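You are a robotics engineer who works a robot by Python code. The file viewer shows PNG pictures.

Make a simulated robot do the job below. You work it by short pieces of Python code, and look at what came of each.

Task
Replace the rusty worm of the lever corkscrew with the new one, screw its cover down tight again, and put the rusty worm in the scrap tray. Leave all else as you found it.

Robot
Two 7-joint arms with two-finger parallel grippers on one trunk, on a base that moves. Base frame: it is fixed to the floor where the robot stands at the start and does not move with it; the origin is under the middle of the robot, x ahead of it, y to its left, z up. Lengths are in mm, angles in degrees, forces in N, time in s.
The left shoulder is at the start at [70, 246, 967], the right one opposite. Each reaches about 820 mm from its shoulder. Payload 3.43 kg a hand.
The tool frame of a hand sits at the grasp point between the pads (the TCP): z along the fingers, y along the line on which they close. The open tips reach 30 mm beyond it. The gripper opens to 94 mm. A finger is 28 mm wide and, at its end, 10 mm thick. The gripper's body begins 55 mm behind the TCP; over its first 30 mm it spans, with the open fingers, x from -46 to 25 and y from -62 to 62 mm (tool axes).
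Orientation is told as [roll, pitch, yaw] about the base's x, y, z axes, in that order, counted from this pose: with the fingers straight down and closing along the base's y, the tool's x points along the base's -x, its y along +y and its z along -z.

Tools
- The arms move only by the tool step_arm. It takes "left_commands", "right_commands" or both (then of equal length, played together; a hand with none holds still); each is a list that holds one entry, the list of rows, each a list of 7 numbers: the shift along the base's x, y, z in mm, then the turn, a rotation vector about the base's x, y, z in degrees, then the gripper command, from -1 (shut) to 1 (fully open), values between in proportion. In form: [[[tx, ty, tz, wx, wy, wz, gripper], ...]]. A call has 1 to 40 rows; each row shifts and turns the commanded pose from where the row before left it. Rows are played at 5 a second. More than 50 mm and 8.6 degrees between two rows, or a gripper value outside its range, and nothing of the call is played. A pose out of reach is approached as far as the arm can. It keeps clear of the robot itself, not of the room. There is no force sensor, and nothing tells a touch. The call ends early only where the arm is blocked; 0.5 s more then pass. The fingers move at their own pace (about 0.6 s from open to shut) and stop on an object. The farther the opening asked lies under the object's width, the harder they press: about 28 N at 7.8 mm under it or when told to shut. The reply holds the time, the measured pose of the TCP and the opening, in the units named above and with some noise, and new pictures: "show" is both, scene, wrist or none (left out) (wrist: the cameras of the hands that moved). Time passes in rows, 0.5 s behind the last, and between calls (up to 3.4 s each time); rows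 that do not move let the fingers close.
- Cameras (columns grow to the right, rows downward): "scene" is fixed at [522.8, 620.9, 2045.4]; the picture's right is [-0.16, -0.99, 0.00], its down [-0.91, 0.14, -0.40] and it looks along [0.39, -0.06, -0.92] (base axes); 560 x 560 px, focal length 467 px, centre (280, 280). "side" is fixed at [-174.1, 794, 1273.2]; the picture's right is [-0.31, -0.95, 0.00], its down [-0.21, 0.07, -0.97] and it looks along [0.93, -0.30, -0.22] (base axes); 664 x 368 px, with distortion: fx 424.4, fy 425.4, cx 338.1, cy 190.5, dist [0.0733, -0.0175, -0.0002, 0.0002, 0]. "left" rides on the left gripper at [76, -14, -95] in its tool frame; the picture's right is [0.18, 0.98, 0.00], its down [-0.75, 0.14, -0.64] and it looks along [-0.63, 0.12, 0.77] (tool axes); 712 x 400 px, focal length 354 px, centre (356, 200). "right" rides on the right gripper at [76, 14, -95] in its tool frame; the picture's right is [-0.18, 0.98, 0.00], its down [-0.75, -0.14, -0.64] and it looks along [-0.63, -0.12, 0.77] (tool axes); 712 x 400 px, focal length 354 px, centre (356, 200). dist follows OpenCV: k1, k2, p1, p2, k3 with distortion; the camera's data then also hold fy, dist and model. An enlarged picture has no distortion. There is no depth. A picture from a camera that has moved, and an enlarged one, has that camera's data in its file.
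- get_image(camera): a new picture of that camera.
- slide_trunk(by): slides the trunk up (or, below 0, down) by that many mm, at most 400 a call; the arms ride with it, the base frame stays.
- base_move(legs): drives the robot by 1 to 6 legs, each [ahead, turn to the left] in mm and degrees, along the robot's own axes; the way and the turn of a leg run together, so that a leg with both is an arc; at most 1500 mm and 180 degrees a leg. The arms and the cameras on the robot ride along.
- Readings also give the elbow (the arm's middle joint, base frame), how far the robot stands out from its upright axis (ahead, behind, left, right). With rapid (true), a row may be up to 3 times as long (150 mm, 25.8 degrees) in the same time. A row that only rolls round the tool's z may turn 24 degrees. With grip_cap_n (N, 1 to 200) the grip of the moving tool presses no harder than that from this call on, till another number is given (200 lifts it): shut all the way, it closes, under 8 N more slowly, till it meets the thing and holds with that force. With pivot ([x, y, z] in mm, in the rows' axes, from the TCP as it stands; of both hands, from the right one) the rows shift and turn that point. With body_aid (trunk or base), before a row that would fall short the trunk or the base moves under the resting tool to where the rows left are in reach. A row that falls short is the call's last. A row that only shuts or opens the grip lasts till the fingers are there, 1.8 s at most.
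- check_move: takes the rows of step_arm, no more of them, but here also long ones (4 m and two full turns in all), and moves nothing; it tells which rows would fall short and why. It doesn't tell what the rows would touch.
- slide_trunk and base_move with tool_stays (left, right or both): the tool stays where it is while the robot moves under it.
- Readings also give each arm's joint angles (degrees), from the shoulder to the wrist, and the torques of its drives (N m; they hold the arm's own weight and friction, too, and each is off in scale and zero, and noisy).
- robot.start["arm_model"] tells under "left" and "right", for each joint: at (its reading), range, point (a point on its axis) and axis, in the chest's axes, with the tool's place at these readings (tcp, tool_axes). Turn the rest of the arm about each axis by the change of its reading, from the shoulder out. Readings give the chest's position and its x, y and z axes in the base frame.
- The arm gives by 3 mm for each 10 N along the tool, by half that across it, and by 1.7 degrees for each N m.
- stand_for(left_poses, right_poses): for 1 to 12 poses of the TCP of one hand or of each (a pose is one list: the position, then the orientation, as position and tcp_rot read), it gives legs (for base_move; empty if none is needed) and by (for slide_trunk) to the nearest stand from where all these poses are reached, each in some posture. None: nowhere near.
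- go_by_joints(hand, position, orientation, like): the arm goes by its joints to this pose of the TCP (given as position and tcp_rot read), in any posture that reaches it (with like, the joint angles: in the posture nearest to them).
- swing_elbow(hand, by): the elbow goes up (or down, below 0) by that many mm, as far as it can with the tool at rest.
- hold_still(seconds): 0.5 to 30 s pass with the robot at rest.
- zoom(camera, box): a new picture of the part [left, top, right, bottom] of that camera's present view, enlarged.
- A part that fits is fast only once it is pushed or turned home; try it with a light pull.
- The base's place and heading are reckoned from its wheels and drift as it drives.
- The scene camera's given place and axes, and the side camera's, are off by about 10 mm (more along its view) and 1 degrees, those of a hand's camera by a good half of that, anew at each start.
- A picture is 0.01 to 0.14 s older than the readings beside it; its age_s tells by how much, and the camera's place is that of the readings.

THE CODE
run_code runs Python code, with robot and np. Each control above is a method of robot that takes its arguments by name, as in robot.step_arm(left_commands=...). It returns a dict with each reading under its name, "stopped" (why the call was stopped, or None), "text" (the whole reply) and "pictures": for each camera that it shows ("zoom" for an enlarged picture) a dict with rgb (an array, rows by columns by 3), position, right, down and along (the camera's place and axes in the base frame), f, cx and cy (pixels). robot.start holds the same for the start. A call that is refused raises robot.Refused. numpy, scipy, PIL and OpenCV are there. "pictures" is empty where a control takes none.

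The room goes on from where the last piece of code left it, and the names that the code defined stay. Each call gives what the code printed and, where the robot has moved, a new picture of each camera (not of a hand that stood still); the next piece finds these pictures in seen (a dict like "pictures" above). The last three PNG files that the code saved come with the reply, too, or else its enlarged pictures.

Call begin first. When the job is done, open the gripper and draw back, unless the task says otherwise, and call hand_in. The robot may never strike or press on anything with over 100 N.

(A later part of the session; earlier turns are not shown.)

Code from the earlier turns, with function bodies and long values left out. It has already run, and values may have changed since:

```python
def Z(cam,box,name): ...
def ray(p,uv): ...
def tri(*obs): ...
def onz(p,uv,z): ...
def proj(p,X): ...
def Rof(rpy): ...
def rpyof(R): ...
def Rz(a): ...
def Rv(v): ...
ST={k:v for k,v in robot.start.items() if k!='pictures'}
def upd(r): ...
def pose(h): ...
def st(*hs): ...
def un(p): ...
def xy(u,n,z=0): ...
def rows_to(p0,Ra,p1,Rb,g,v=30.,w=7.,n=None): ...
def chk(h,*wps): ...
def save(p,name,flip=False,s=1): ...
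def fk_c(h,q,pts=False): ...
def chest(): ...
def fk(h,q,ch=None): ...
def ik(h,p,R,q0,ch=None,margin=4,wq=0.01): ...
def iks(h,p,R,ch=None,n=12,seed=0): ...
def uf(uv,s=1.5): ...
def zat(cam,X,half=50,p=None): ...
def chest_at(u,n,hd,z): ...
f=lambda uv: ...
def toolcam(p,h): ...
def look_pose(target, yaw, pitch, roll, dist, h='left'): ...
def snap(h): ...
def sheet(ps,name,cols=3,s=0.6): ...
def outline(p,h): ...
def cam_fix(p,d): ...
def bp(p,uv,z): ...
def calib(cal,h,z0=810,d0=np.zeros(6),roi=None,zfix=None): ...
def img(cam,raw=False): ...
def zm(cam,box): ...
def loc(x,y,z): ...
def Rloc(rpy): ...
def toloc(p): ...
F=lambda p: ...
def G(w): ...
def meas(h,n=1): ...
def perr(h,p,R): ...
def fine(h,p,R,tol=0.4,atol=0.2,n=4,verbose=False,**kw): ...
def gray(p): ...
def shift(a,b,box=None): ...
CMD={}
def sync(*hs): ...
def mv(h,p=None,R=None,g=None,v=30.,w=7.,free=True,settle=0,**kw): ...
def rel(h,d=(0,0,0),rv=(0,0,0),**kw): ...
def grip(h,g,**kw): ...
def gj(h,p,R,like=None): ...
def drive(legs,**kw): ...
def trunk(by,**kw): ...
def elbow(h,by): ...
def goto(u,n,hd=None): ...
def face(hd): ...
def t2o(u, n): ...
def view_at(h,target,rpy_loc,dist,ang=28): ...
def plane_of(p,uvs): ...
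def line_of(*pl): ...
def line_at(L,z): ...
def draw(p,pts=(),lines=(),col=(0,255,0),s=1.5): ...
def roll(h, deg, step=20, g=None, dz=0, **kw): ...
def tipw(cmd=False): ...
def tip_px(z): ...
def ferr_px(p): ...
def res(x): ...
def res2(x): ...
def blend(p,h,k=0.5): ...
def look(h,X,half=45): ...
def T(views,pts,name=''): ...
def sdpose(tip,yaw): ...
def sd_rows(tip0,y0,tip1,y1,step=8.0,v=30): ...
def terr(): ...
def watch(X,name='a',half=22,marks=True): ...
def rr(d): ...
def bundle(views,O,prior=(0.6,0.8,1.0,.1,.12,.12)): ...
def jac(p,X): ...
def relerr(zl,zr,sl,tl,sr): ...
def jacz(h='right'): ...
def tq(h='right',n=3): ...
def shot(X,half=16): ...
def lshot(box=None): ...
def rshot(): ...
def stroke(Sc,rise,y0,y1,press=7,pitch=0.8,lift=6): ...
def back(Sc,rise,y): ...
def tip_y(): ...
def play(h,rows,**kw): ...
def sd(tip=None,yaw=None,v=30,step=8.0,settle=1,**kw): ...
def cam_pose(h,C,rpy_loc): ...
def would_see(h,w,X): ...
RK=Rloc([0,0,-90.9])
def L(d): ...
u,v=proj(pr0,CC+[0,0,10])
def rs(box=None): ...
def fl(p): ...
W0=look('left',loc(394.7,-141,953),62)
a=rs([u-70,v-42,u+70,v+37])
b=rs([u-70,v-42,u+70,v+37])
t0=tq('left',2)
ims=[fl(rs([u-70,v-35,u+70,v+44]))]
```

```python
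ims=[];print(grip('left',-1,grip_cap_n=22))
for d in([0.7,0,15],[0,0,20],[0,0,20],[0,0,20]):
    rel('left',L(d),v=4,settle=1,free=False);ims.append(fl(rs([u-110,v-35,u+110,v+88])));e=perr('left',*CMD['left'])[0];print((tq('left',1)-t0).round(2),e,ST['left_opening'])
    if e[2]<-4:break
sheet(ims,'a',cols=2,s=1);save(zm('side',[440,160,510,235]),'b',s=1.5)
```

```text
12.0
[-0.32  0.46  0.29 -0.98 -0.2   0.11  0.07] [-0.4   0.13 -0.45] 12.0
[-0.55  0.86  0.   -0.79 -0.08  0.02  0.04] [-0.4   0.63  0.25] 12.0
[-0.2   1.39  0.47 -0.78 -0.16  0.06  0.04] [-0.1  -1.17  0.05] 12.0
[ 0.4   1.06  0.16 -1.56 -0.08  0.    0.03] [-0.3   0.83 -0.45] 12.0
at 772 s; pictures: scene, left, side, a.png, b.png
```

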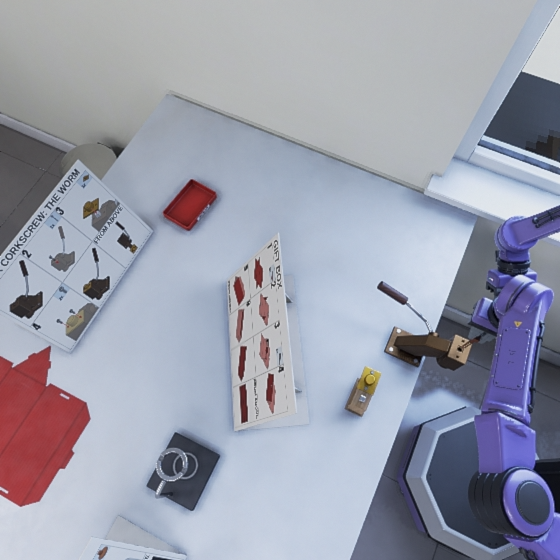

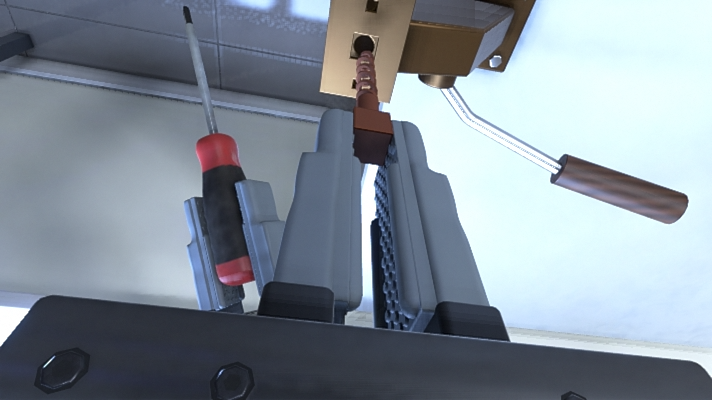

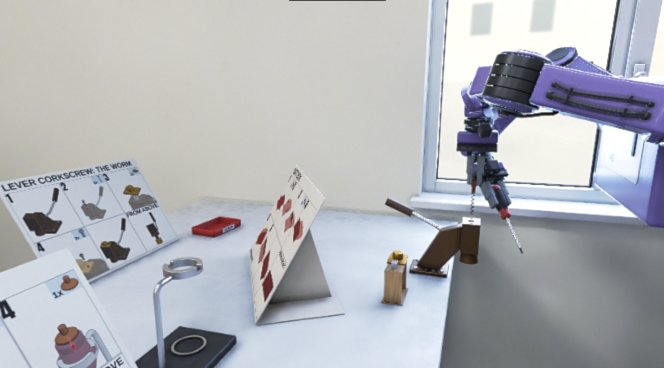

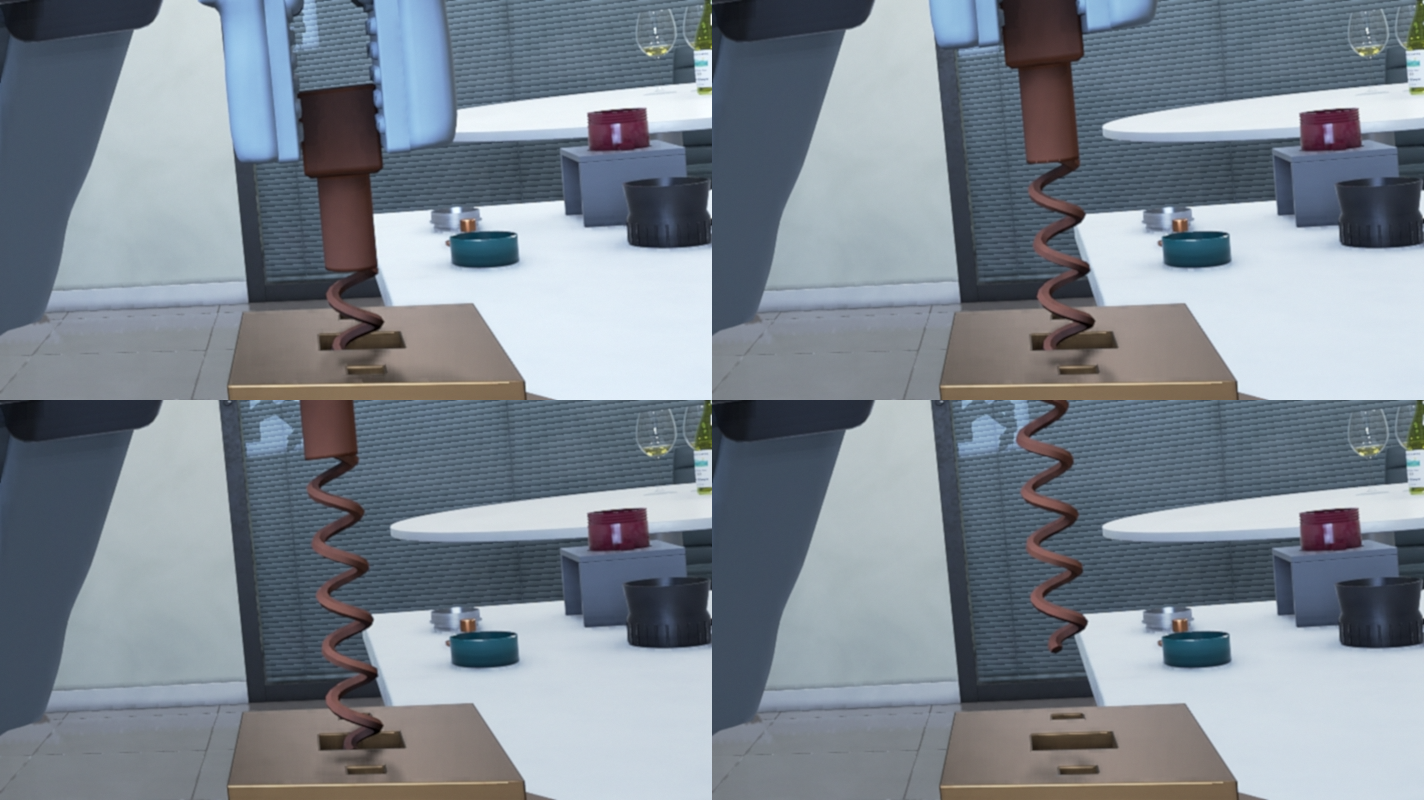

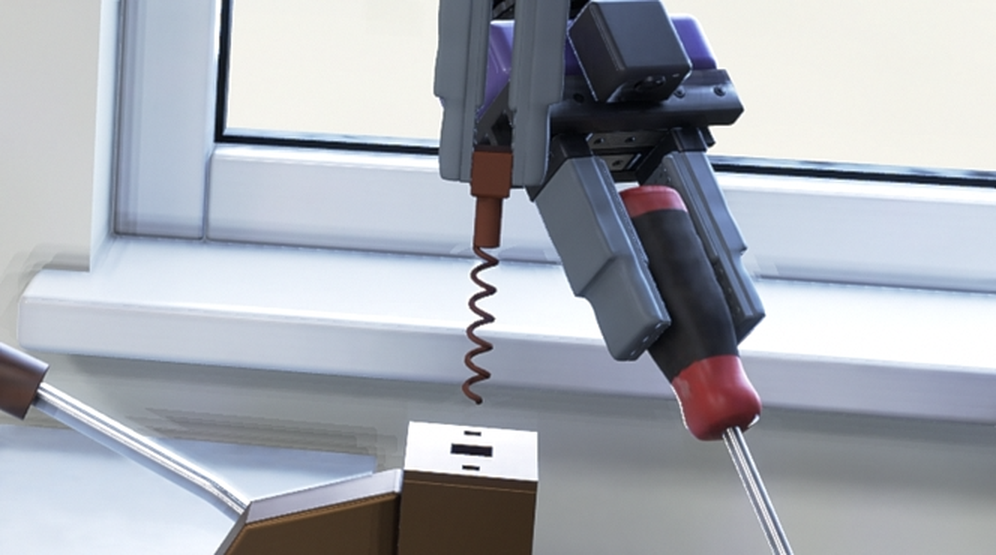

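```python
rel('left',[0,0,15],v=10)
wps=[(loc(440,170,1080),Rloc([0,0,30])),(loc(460,190,1000),Rloc([0,-45,30])),(loc(455,190,900),Rloc([0,-84,30])),(loc(455,190,822),Rloc([0,-84,30]))]
c=chk('left',*wps);print(c[:200])
if 'every' in c:
    for w in wps[:3]: mv('left',*w,v=20,w=6)
st('left');save(zm('side',[350,230,520,368]),'a',s=1.5)
```

```text
every row is in reach
left [452.4, 325.4, 899.1] [1.1, -83.7, 79.8] open 12.0 q [48.4, 38.0, 77.1, 111.8, -151.9, -147.5, 173.6] elb [156.7, 302.3, 1052.8]
base [313.6, -146.8, 50.8] chest [311.8, -144.3, 1220.8] out [488.0, 272.0, 469.0, 567.0] t 782.4
at 782 s; pictures: scene, left, side, a.png
```

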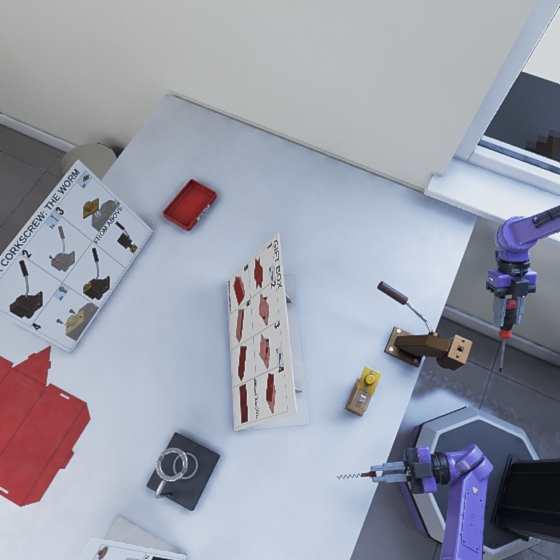

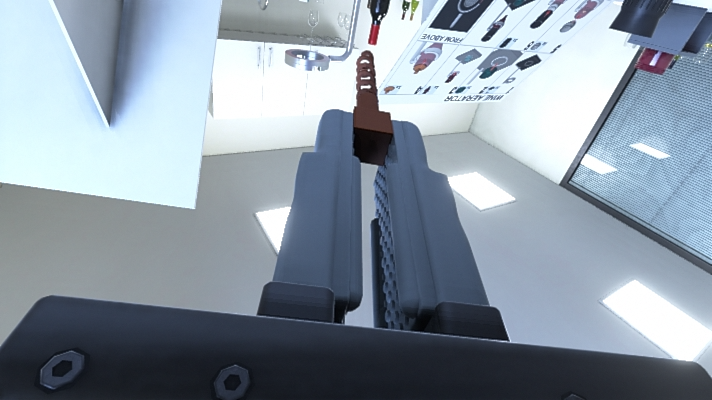

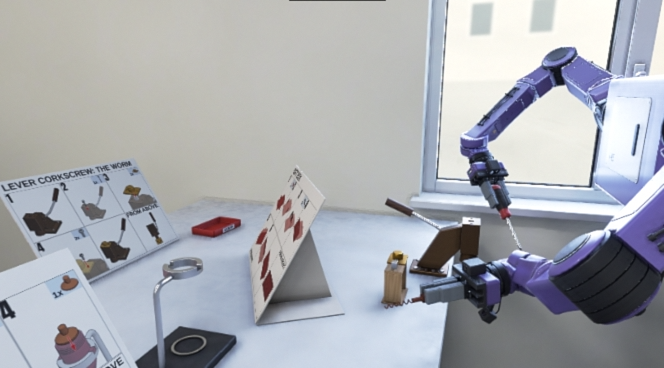

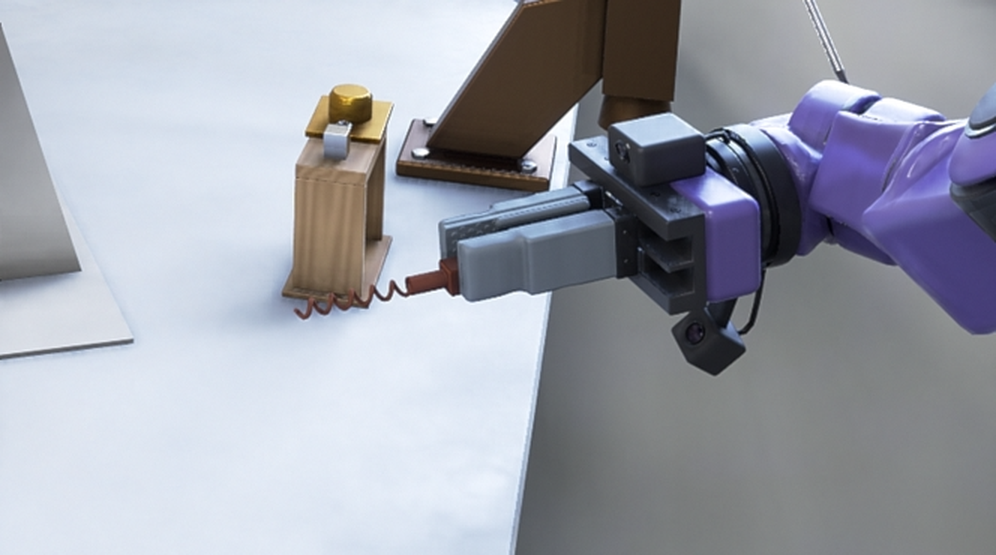

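```python
R_=Rloc([0,-84,30])
mv('left',loc(455,190,860),R_,v=10);mv('left',loc(455,190,832),R_,v=6,settle=1);st('left');print(perr('left',*CMD['left']))
save(zm('side',[370,290,510,368]),'a',s=1.5)
```

```text
left [453.9, 326.3, 832.9] [1.1, -83.5, 79.8] open 12.0 q [42.7, 32.6, 76.3, 98.3, -160.7, -138.4, 173.6] elb [170.6, 283.1, 1023.8]
base [313.6, -146.8, 50.8] chest [311.8, -144.2, 1220.8] out [489.0, 272.0, 449.0, 567.0] t 785.3
(array([-0.  ,  0.43,  0.85]), array([-0.43,  0.22,  0.11]))
at 785 s; pictures: scene, left, side, a.png
```

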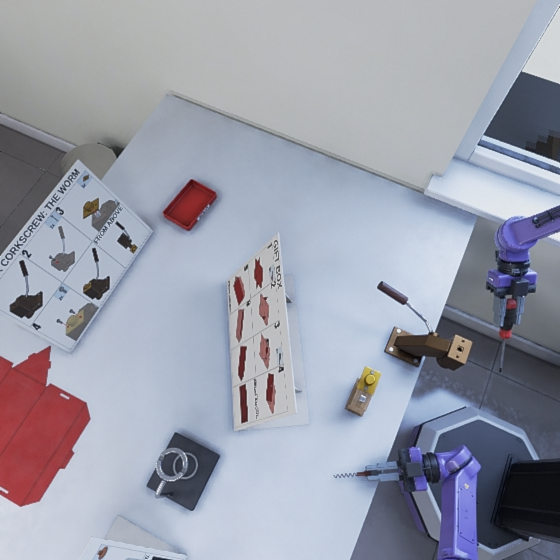

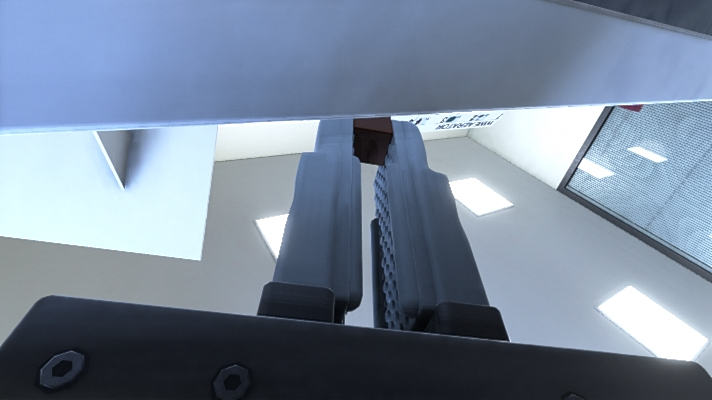

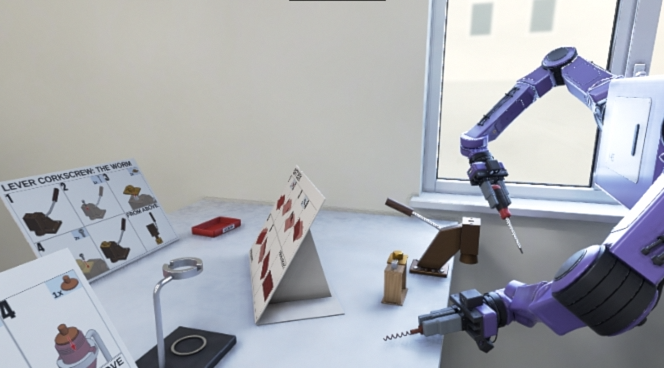

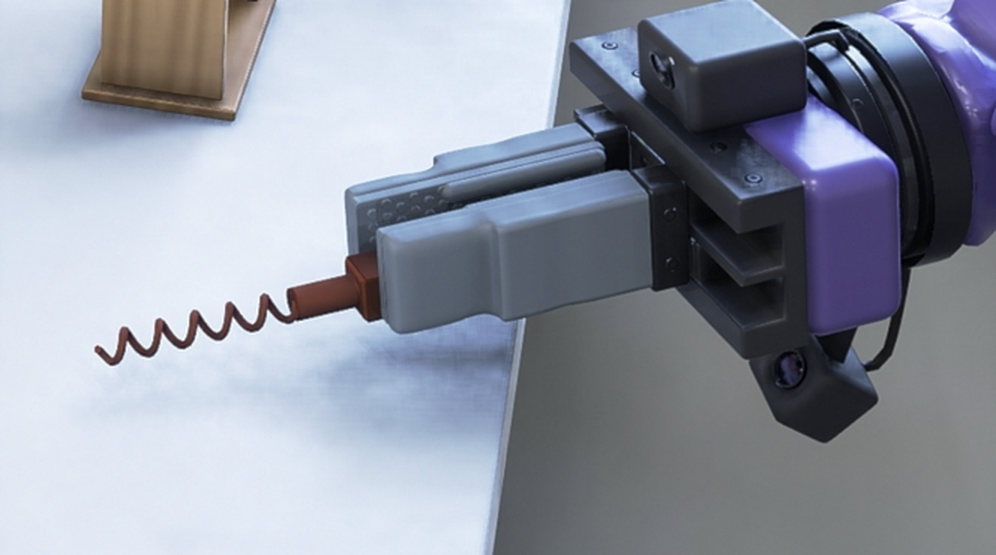

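```python
t0=tq('left',1)
mv('left',loc(455,190,823),R_,v=3,settle=1,free=False);a=zm('side',[370,305,470,361]);print(perr('left',*CMD['left'])[0],(tq('left',1)-t0).round(2))
grip('left',-1,grip_cap_n=6)
mv('left',loc(455,190,820.5),R_,v=1.5,settle=1,free=False);b=zm('side',[370,305,470,361]);print(perr('left',*CMD['left'])[0],(tq('left',1)-t0).round(2))
play('left',[[0,0,0,0,0,0,G(w)] for w in(11,14,17,20,26,32,32)]);c=zm('side',[370,305,470,361])
rel('left',[0,0,25],v=6);d_=zm('side',[370,305,470,361]);sheet([a,b,c,d_],'a',cols=2,s=1)
```

```text
[ 0.3   1.83 -0.25] [-0.01 -0.1  -0.49  0.4  -0.06  0.1  -0.02]
[-0.7   0.43  0.15] [ 0.   -0.31 -0.24  0.37  0.19  0.23 -0.09]
at 794 s; pictures: scene, left, side, a.png
```

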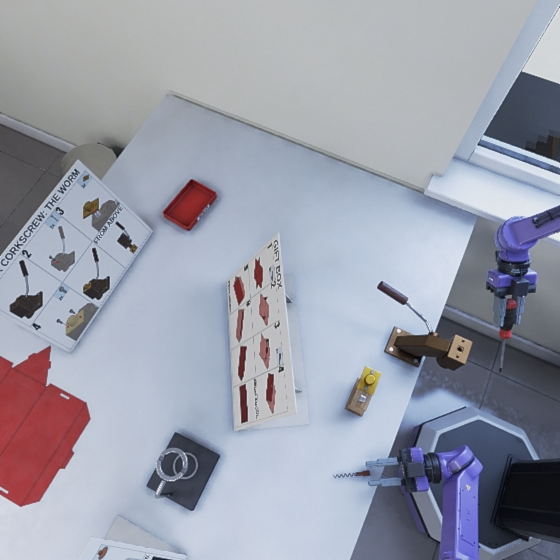

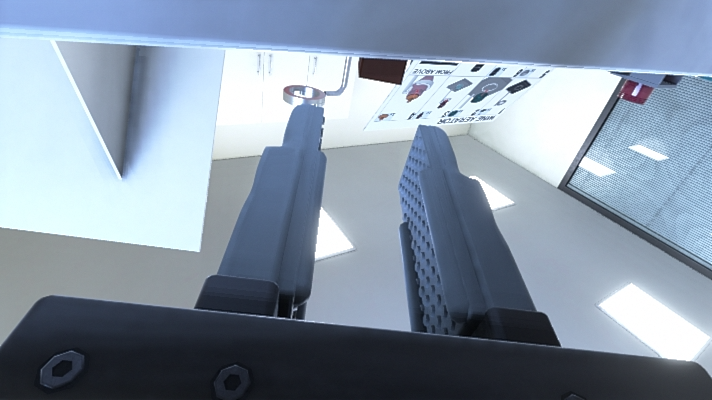

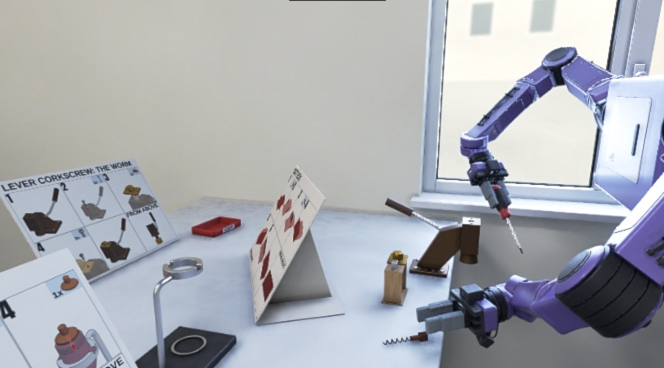

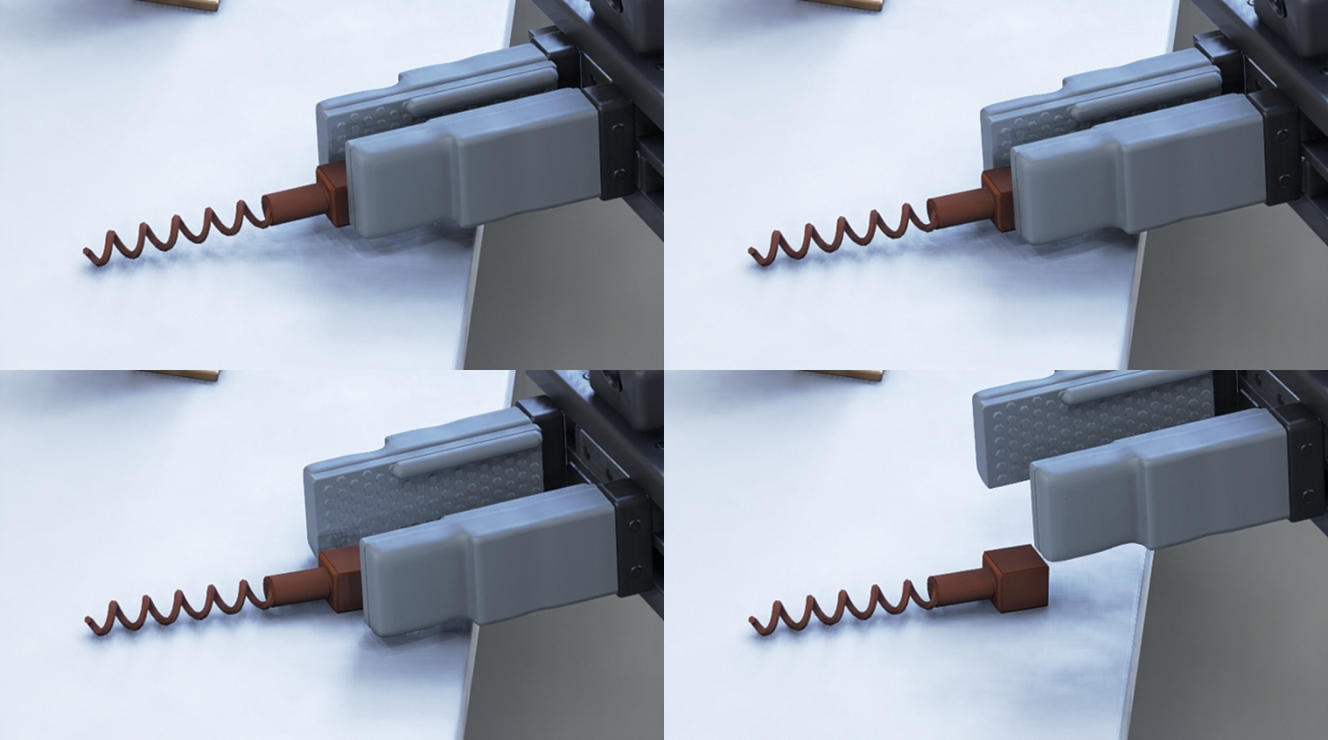

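```python
wps=[(loc(455,190,910),Rloc([0,-84,30])),(loc(460,190,1000),Rloc([0,-45,30])),(loc(480,160,1040),Rloc([0,0,20])),(loc(560,59,1000),Rloc([0,0,-90.6]))]
c=chk('left',*wps);print(c[:200])
if 'every' in c:
    for w in wps: mv('left',*w,v=25,w=7)
RN=Rloc([0,0,-90.6])
mv('left',loc(560,59,950),RN,v=12,settle=1);st('left')
N0=look('left',loc(560,52,888),60);save(N0,'a',s=1.5);save(zm('side',[378,240,418,275]),'b')
```

```text
every row is in reach
left [620.9, 323.8, 948.9] [-0.1, -0.4, -40.1] open 31.3 q [61.1, 15.2, 118.6, 75.5, -78.4, -124.8, 3.1] elb [290.7, 296.3, 1094.7]
base [313.6, -146.8, 50.8] chest [311.9, -143.0, 1220.3] out [615.0, 272.0, 376.0, 567.0] t 804.3
at 805 s; pictures: scene, left, side, a.png, b.png
```

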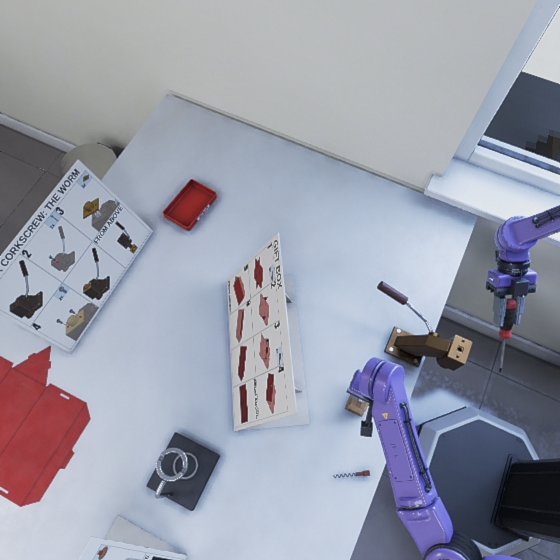

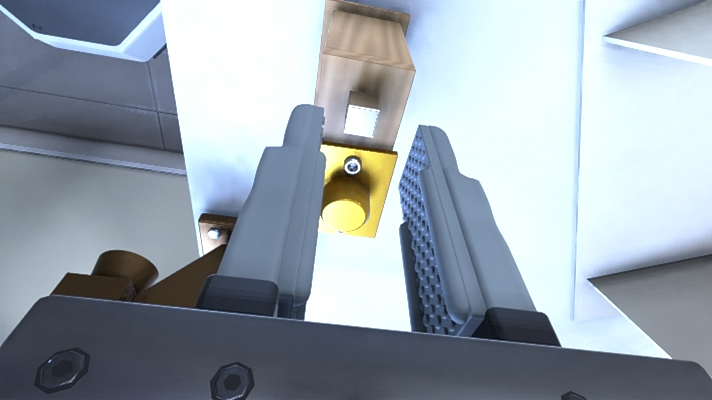

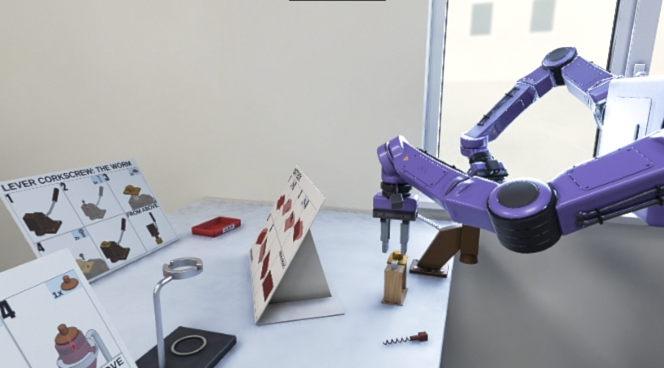

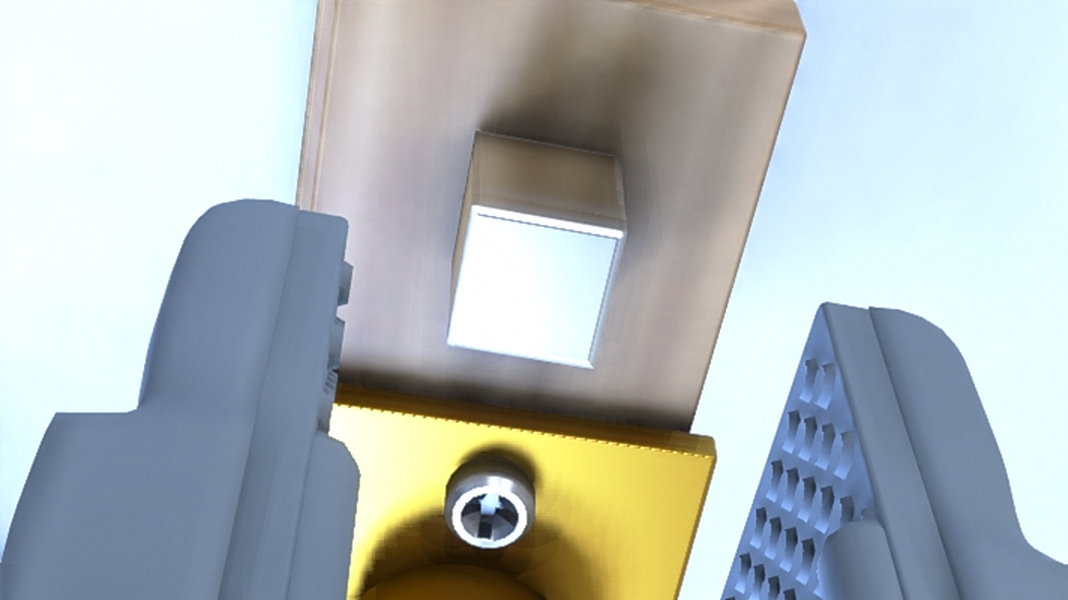

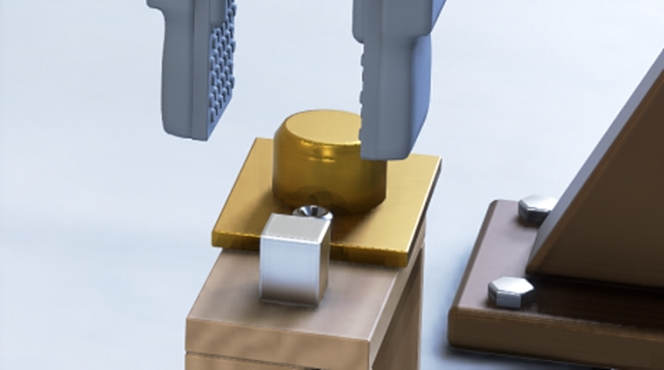

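```python
q4=[(471,205),(626,232),(593,368),(447,344)]
for z_ in(892,894,896):
    Q=np.array([toloc(onz(N0,f(x),z_)) for x in q4]);print(z_,Q.mean(0),np.linalg.norm(Q-np.roll(Q,1,0),axis=1).round(1),Q[:,:2].ravel())
Qo=np.array([toloc(onz(W0,f(x),960.7)) for x in[(482,252),(635,277),(602,415),(455,392)]]);print(np.linalg.norm(Qo-np.roll(Qo,1,0),axis=1).round(1))
c_=[x.copy() for x in CMD['left']];elbow('left',130);CMD['left']=c_;print(perr('left',*c_));st('left')
mv('left',loc(560,59,930),RN,v=6,settle=1,free=False,g=G(26))
N1=look('left',loc(560,52,888),70);save(N1,'a',s=1.5);S1=zm('side',[380,244,416,274]);save(S1,'b',s=1.5);print(perr('left',*CMD['left']))
```

```text
892 [559.725  54.925 892.   ] [13.2 13.1 13.3 13. ] [553.2  61.6 566.3  61.5 566.2  48.2 553.2  48.4]
894 [559.55   55.975 894.   ] [13.1 13.  13.  12.8] [553.1  62.6 566.1  62.4 565.9  49.4 553.1  49.5]
896 [559.325  57.05  896.   ] [12.8 12.8 12.8 12.7] [553.   63.5 565.8  63.4 565.6  50.6 552.9  50.7]
[12.8 12.6 12.8 12.9]
(array([-0.7 , -0.77, -0.75]), array([-0.11,  0.01, -0.06]))
left [621.1, 323.7, 949.3] [-0.1, -0.1, -39.9] open 31.3 q [91.7, 18.3, 73.5, 75.3, -57.9, -89.2, -8.4] elb [295.0, 324.8, 1221.0]
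base [313.6, -146.8, 50.8] chest [312.4, -143.8, 1221.9] out [615.0, 272.0, 385.0, 567.0] t 806.5
(array([-0.3 ,  0.03, -1.25]), array([-0.18,  0.08, -0.06]))
at 809 s; pictures: scene, left, side, a.png, b.png
```

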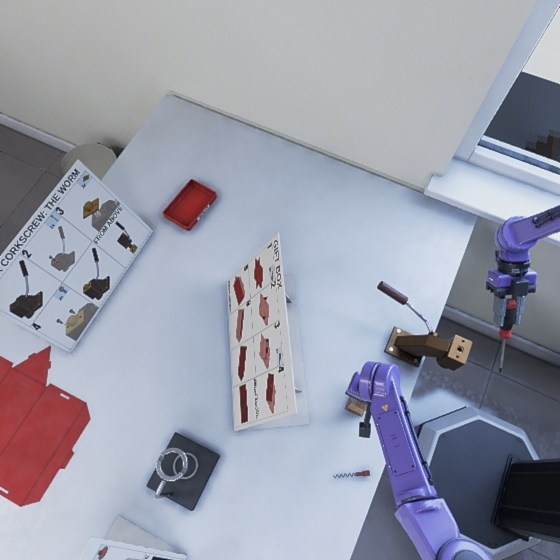

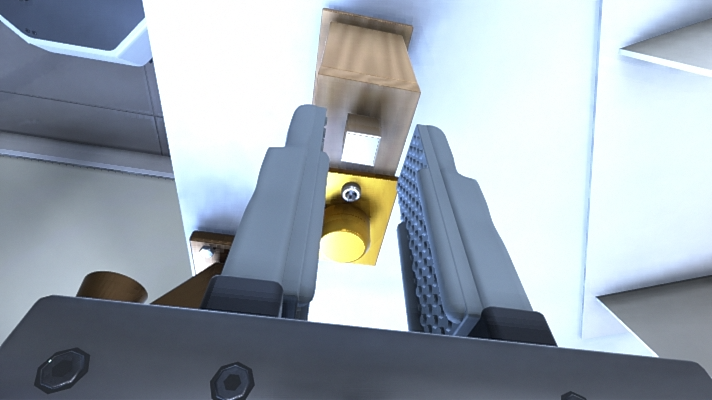

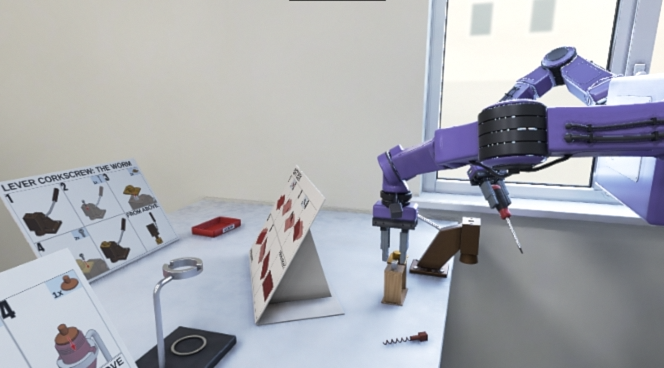

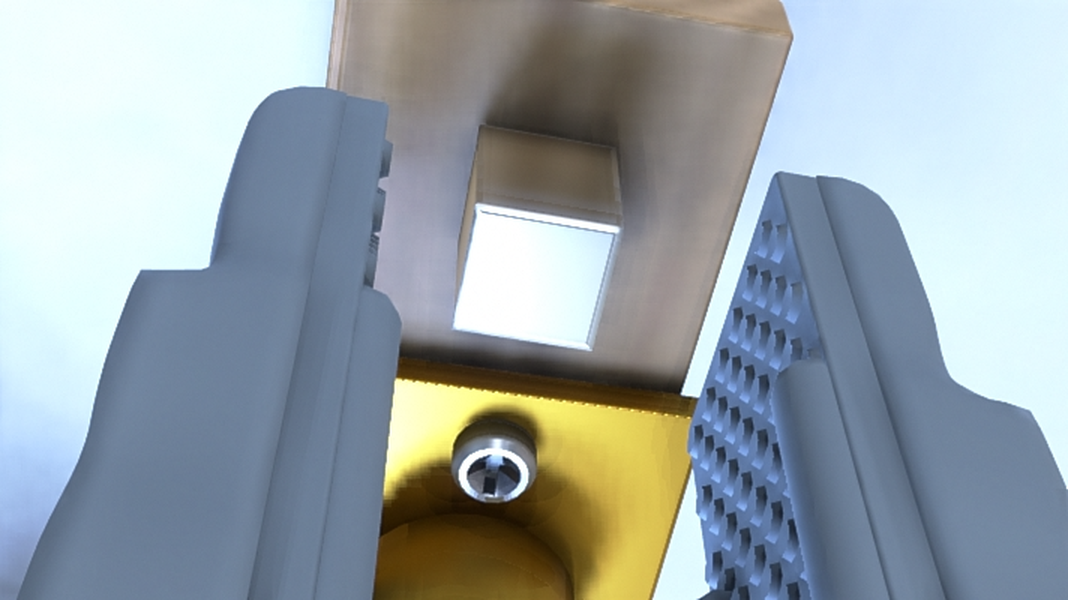

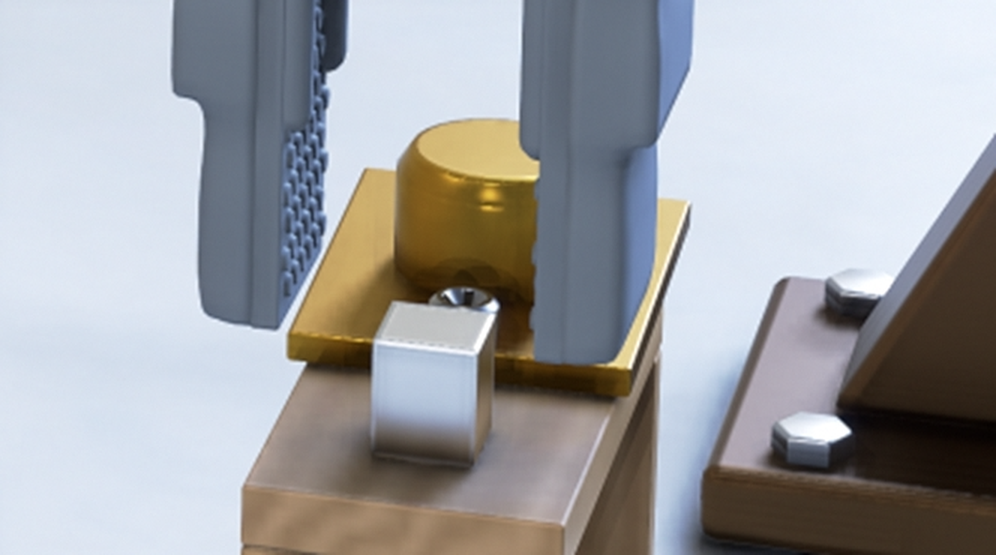

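```python
Q=np.array([toloc(onz(N1,f(x),895.5)) for x in[(475,204),(622,229),(591,351),(453,329)]]);print(Q.mean(0),np.linalg.norm(Q-np.roll(Q,1,0),axis=1).round(1))
mv('left',loc(Q.mean(0)[0]+0.1,58.5,917.8),RN,v=4,settle=1,free=False)
print(grip('left',-1,grip_cap_n=8));print(grip('left',-1,grip_cap_n=18));NEWG=[x.copy() for x in CMD['left']]
SB2=[365,225,425,310];ims=[zm('side',SB2)];t0=tq('left',1);NL0=zm('left',[300,60,440,180])
for dz in(4,12,20):
    rel('left',[0,0,dz],v=3,settle=1,free=False);ims.append(zm('side',SB2));print(perr('left',*CMD['left'])[0],(tq('left',1)-t0).round(2),shift(ims[0],ims[-1],[200,260,420,350]).round(1))
sheet(ims,'a',cols=2,s=1)
```

```text
[558.725  58.7   895.5  ] [12.8 12.7 12.8 12.8]
12.7
12.4
[-0.    0.63 -1.15] [ 0.63 -0.19  0.4  -0.38 -0.01  0.08  0.02] [ 0. -0.]
[-0.5  -0.07 -1.65] [ 0.48 -0.45  0.87 -0.5   0.01  0.07 -0.07] [0. 0.]
[-0.4   1.23 -1.85] [ 0.51 -0.03  1.   -0.75  0.03  0.06 -0.03] [ 0. -0.]
at 817 s; pictures: scene, left, side, a.png
```

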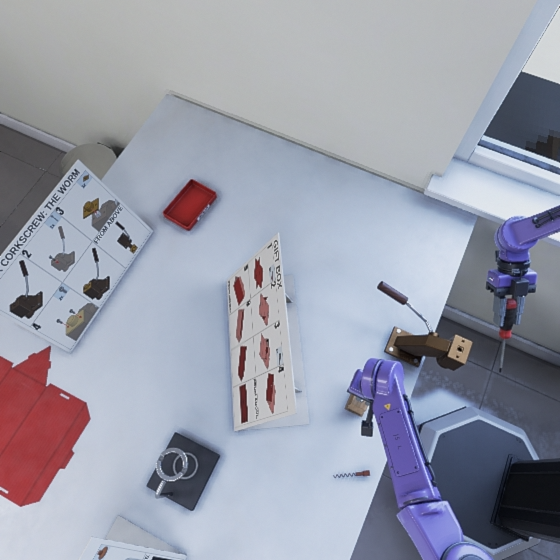

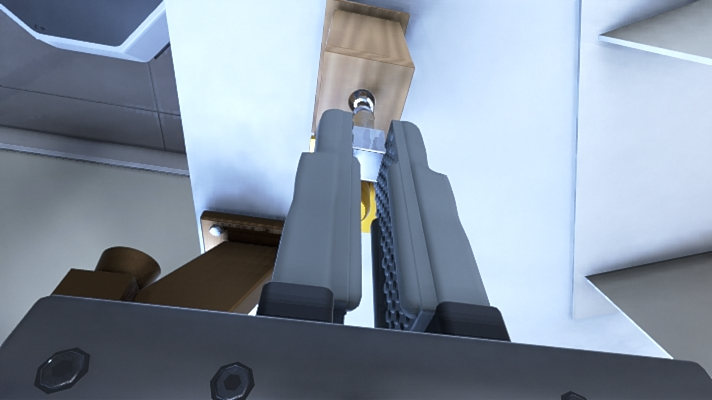

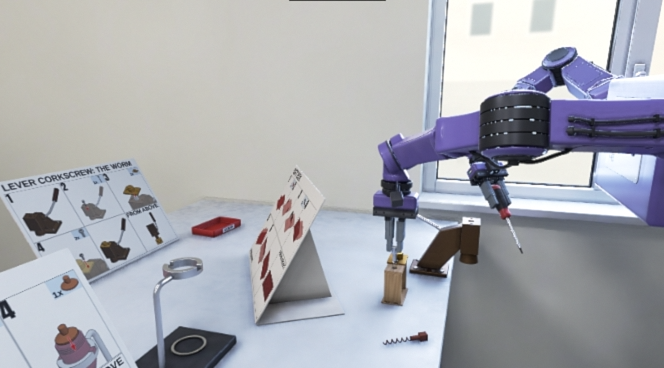

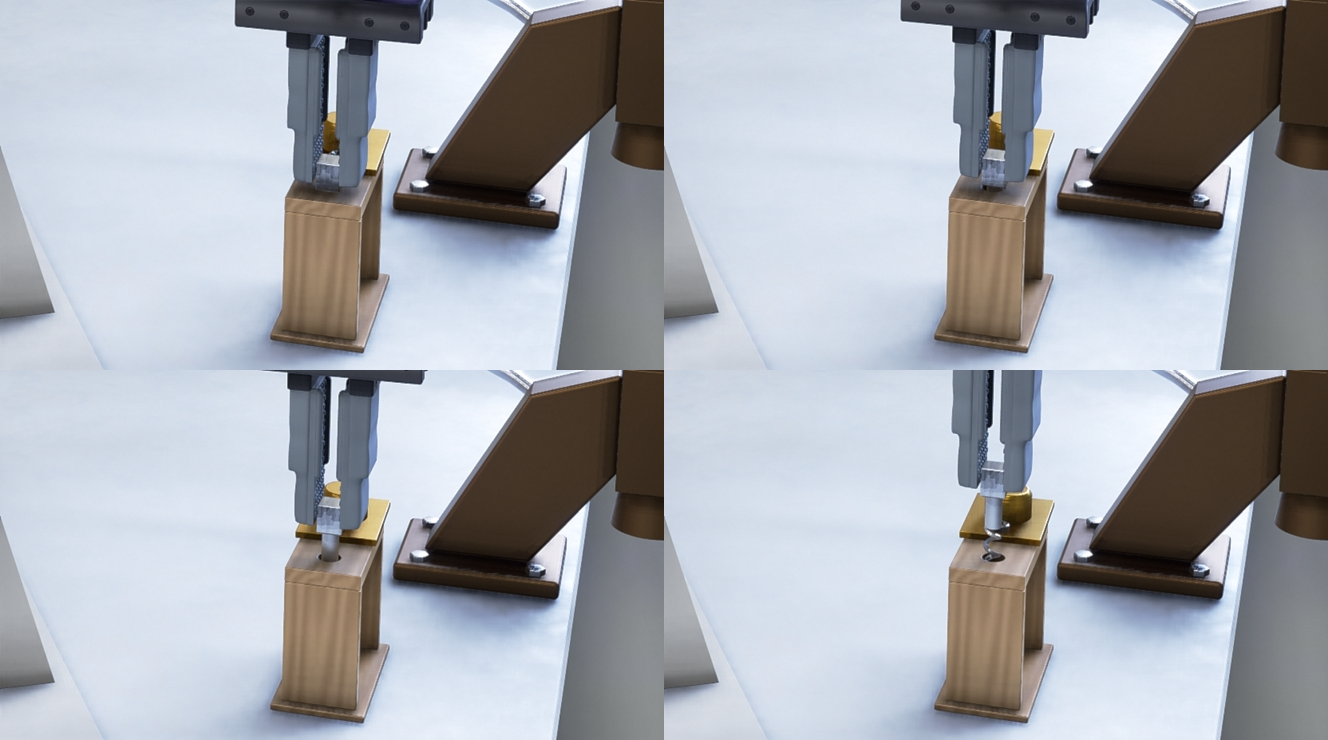

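```python
for dz in(20,25,20):
    rel('left',[0,0,dz],v=5,settle=0,free=False);print(shift(ims[0],zm('side',SB2),[200,260,420,350]).round(1))
mv('left',loc(559,58,1090),v=15)
mv('left',loc(394.5,-141.5,1090),RK,v=20);mv('left',loc(394.5,-141.5,1070),RK,v=6,settle=1)
RB3=[u-80,v-38,u+80,v+52]
zr=rs(RB3);save(fl(zr),'a',s=1.5);zl=lshot([300,15,440,94]);save(zl,'b',s=1.5);zs=zm('side',[452,198,492,228]);save(zs,'c');st('left')
```

```text
[ 0. -0.]
[0. 0.]
[ 0. -0.]
left [671.8, 68.7, 1070.6] [-0.1, -0.1, -39.9] open 12.3 q [111.3, -6.8, 77.1, 82.9, -38.4, -93.5, 22.1] elb [381.7, 230.9, 1316.6]
base [313.6, -146.8, 50.8] chest [311.6, -145.1, 1221.3] out [455.0, 272.0, 309.0, 567.0] t 828.9
at 829 s; pictures: scene, left, side, a.png, b.png, c.png
```

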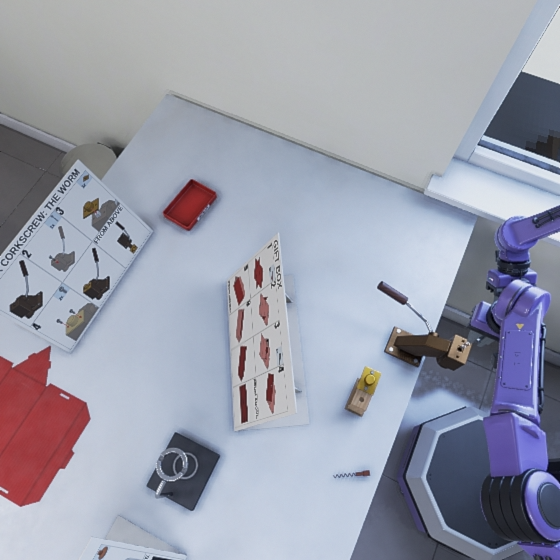

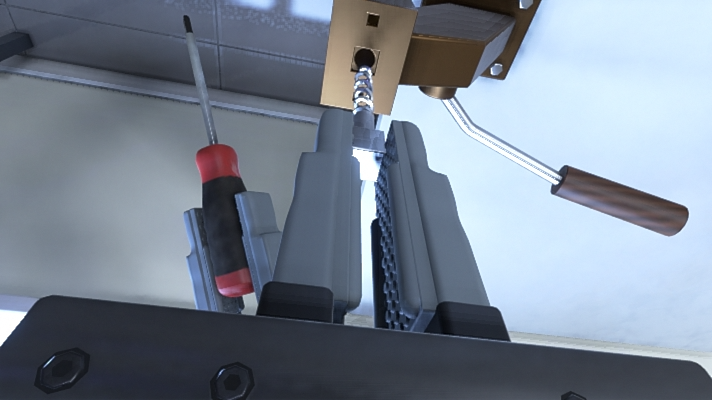

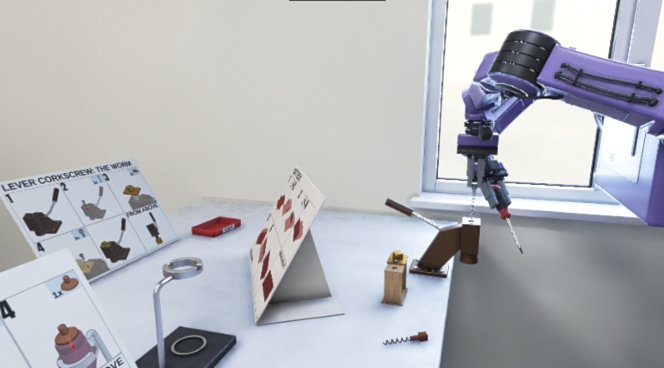

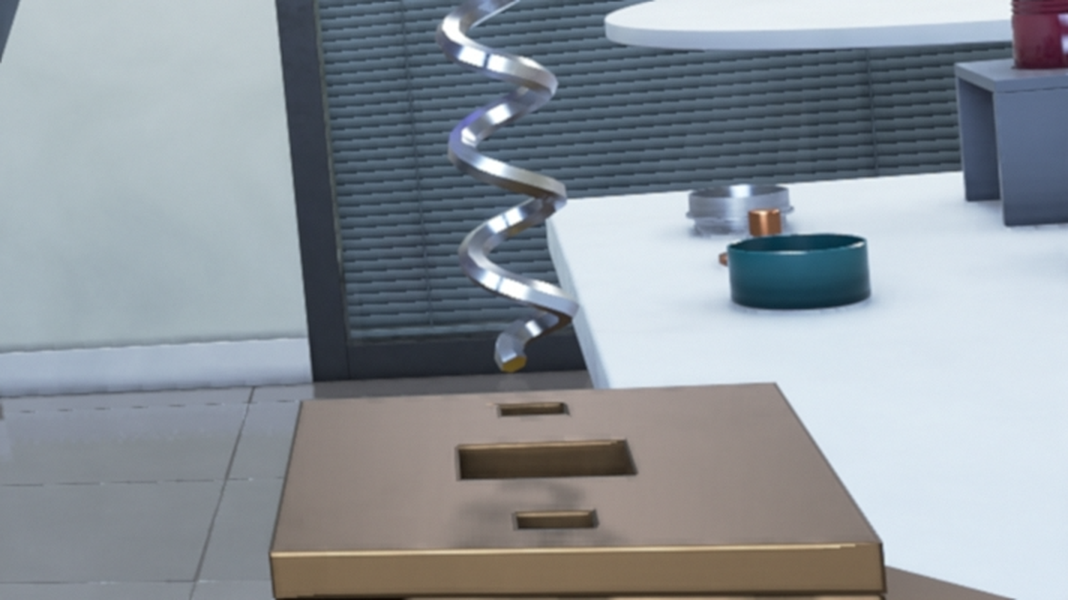

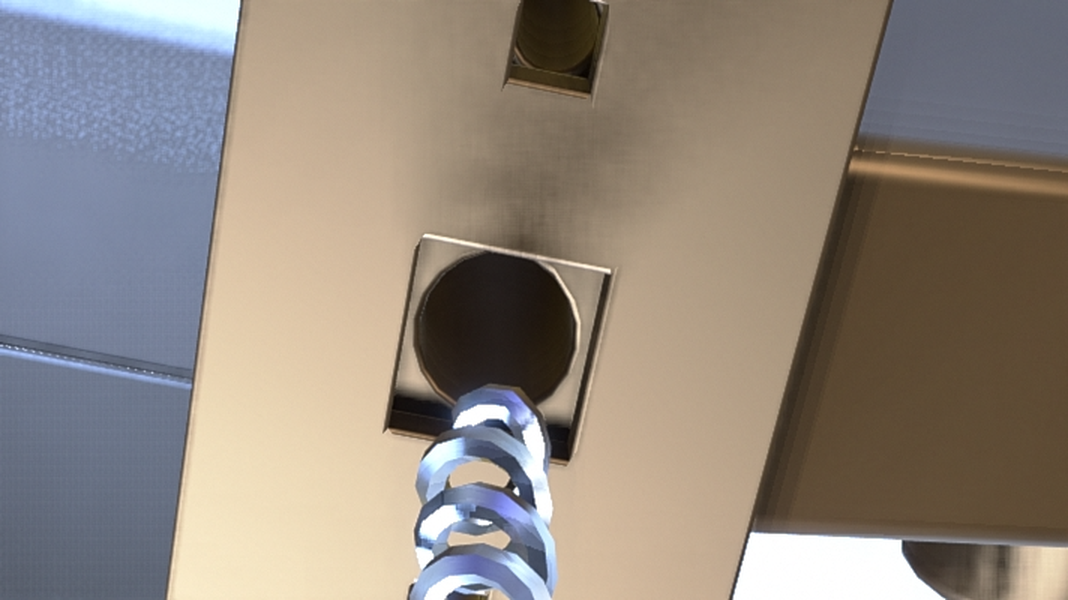

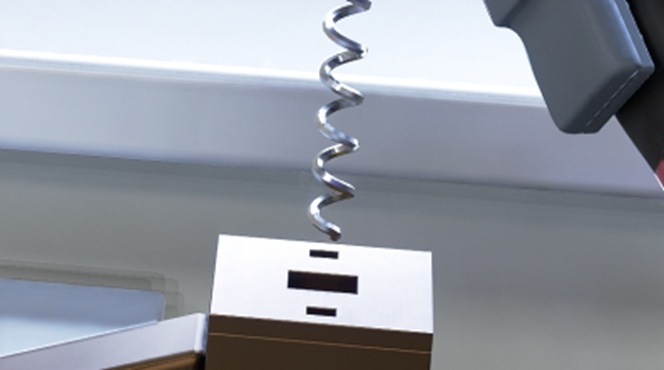

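```python
sock=np.mean([onz(zl,f(x),949.7) for x in[(422,234),(613,269),(570,465),(386,431)]],0);print('sock',toloc(sock))
for z_ in(962,966,970):print(z_,toloc(onz(zl,f((497,384)),z_)))
print(toloc(onz(zl,f((480,426)),976)),toloc(onz(zl,f((480,482)),986)))
rel('left',L([0.7,0,-8]),v=3,settle=1,free=False);ims=[fl(rs(RB3))];t0=tq('left',2);zl2=lshot([300,15,440,94]);save(zl2,'b')
sheet(ims,'a',cols=1,s=1)
```

```text
sock [ 395.  -140.5  949.7]
962 [ 394.5 -138.6  962. ]
966 [ 394.1 -137.2  966. ]
970 [ 393.8 -135.9  970. ]
[ 392.7 -136.6  976. ] [ 392.7 -136.5  986. ]
at 832 s; pictures: scene, left, side, b.png, a.png
```

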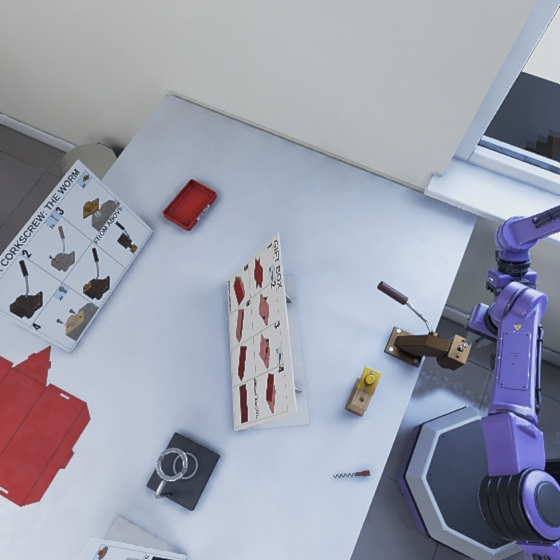

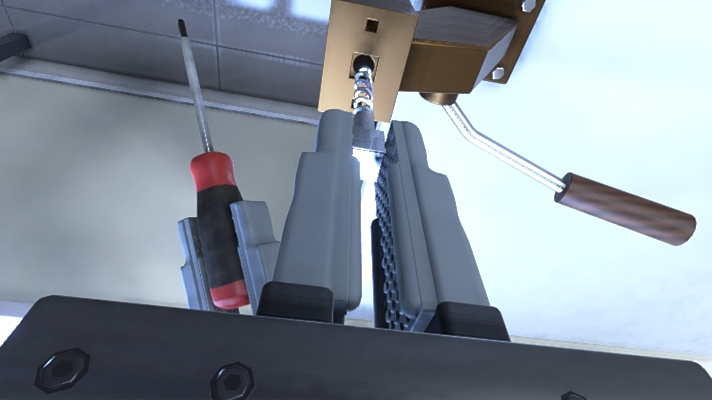

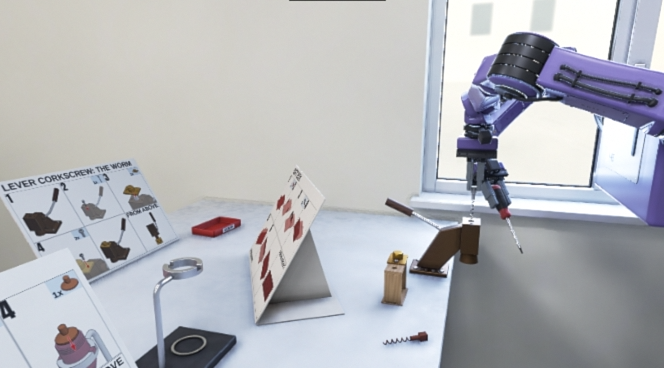

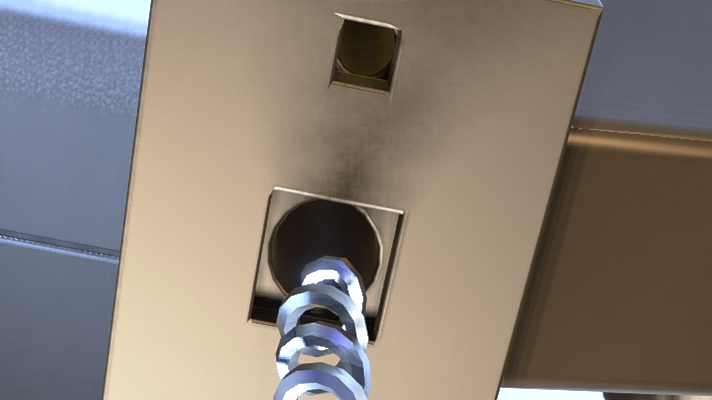

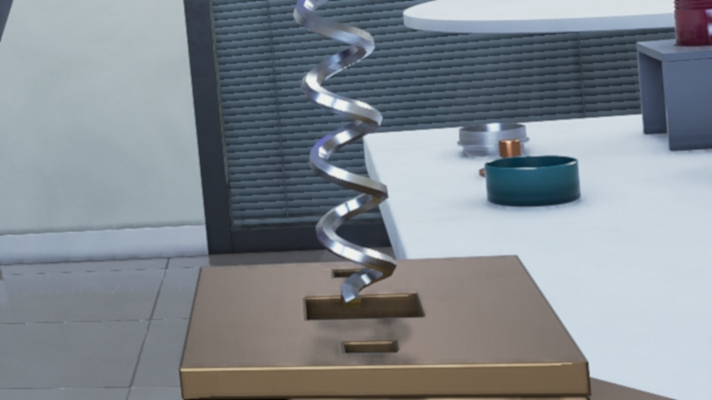

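```python
ims=[]
for dz in(-9,-14,-25,-22):
    rel('left',[0,0,dz],v=3,settle=1,free=False);e=perr('left',*CMD['left'])[0];ims.append(fl(rs(RB3)));print(e,(tq('left',1)-t0).round(2))
    if e[2]>2:break
sheet(ims,'a',cols=2,s=1);zl=lshot([305,70,435,180]);save(zl,'b',s=1.5);print(toloc(CMD['left'][0]))
```

```text
[0.6  0.86 0.64] [-0.19 -1.09 -0.02  0.48  0.08  0.2   0.03]
[ 0.6   1.56 -0.96] [-0.13 -0.89  0.76  0.19  0.09  0.16  0.  ]
[0.2  0.16 0.94] [ 0.04 -1.81  0.12  0.43  0.11  0.1   0.01]
[-0.1   0.86 -0.56] [ 0.3  -1.89  0.    0.55  0.08  0.14  0.01]
[ 394.8 -141.5  992.2]
at 843 s; pictures: scene, left, side, a.png, b.png
```

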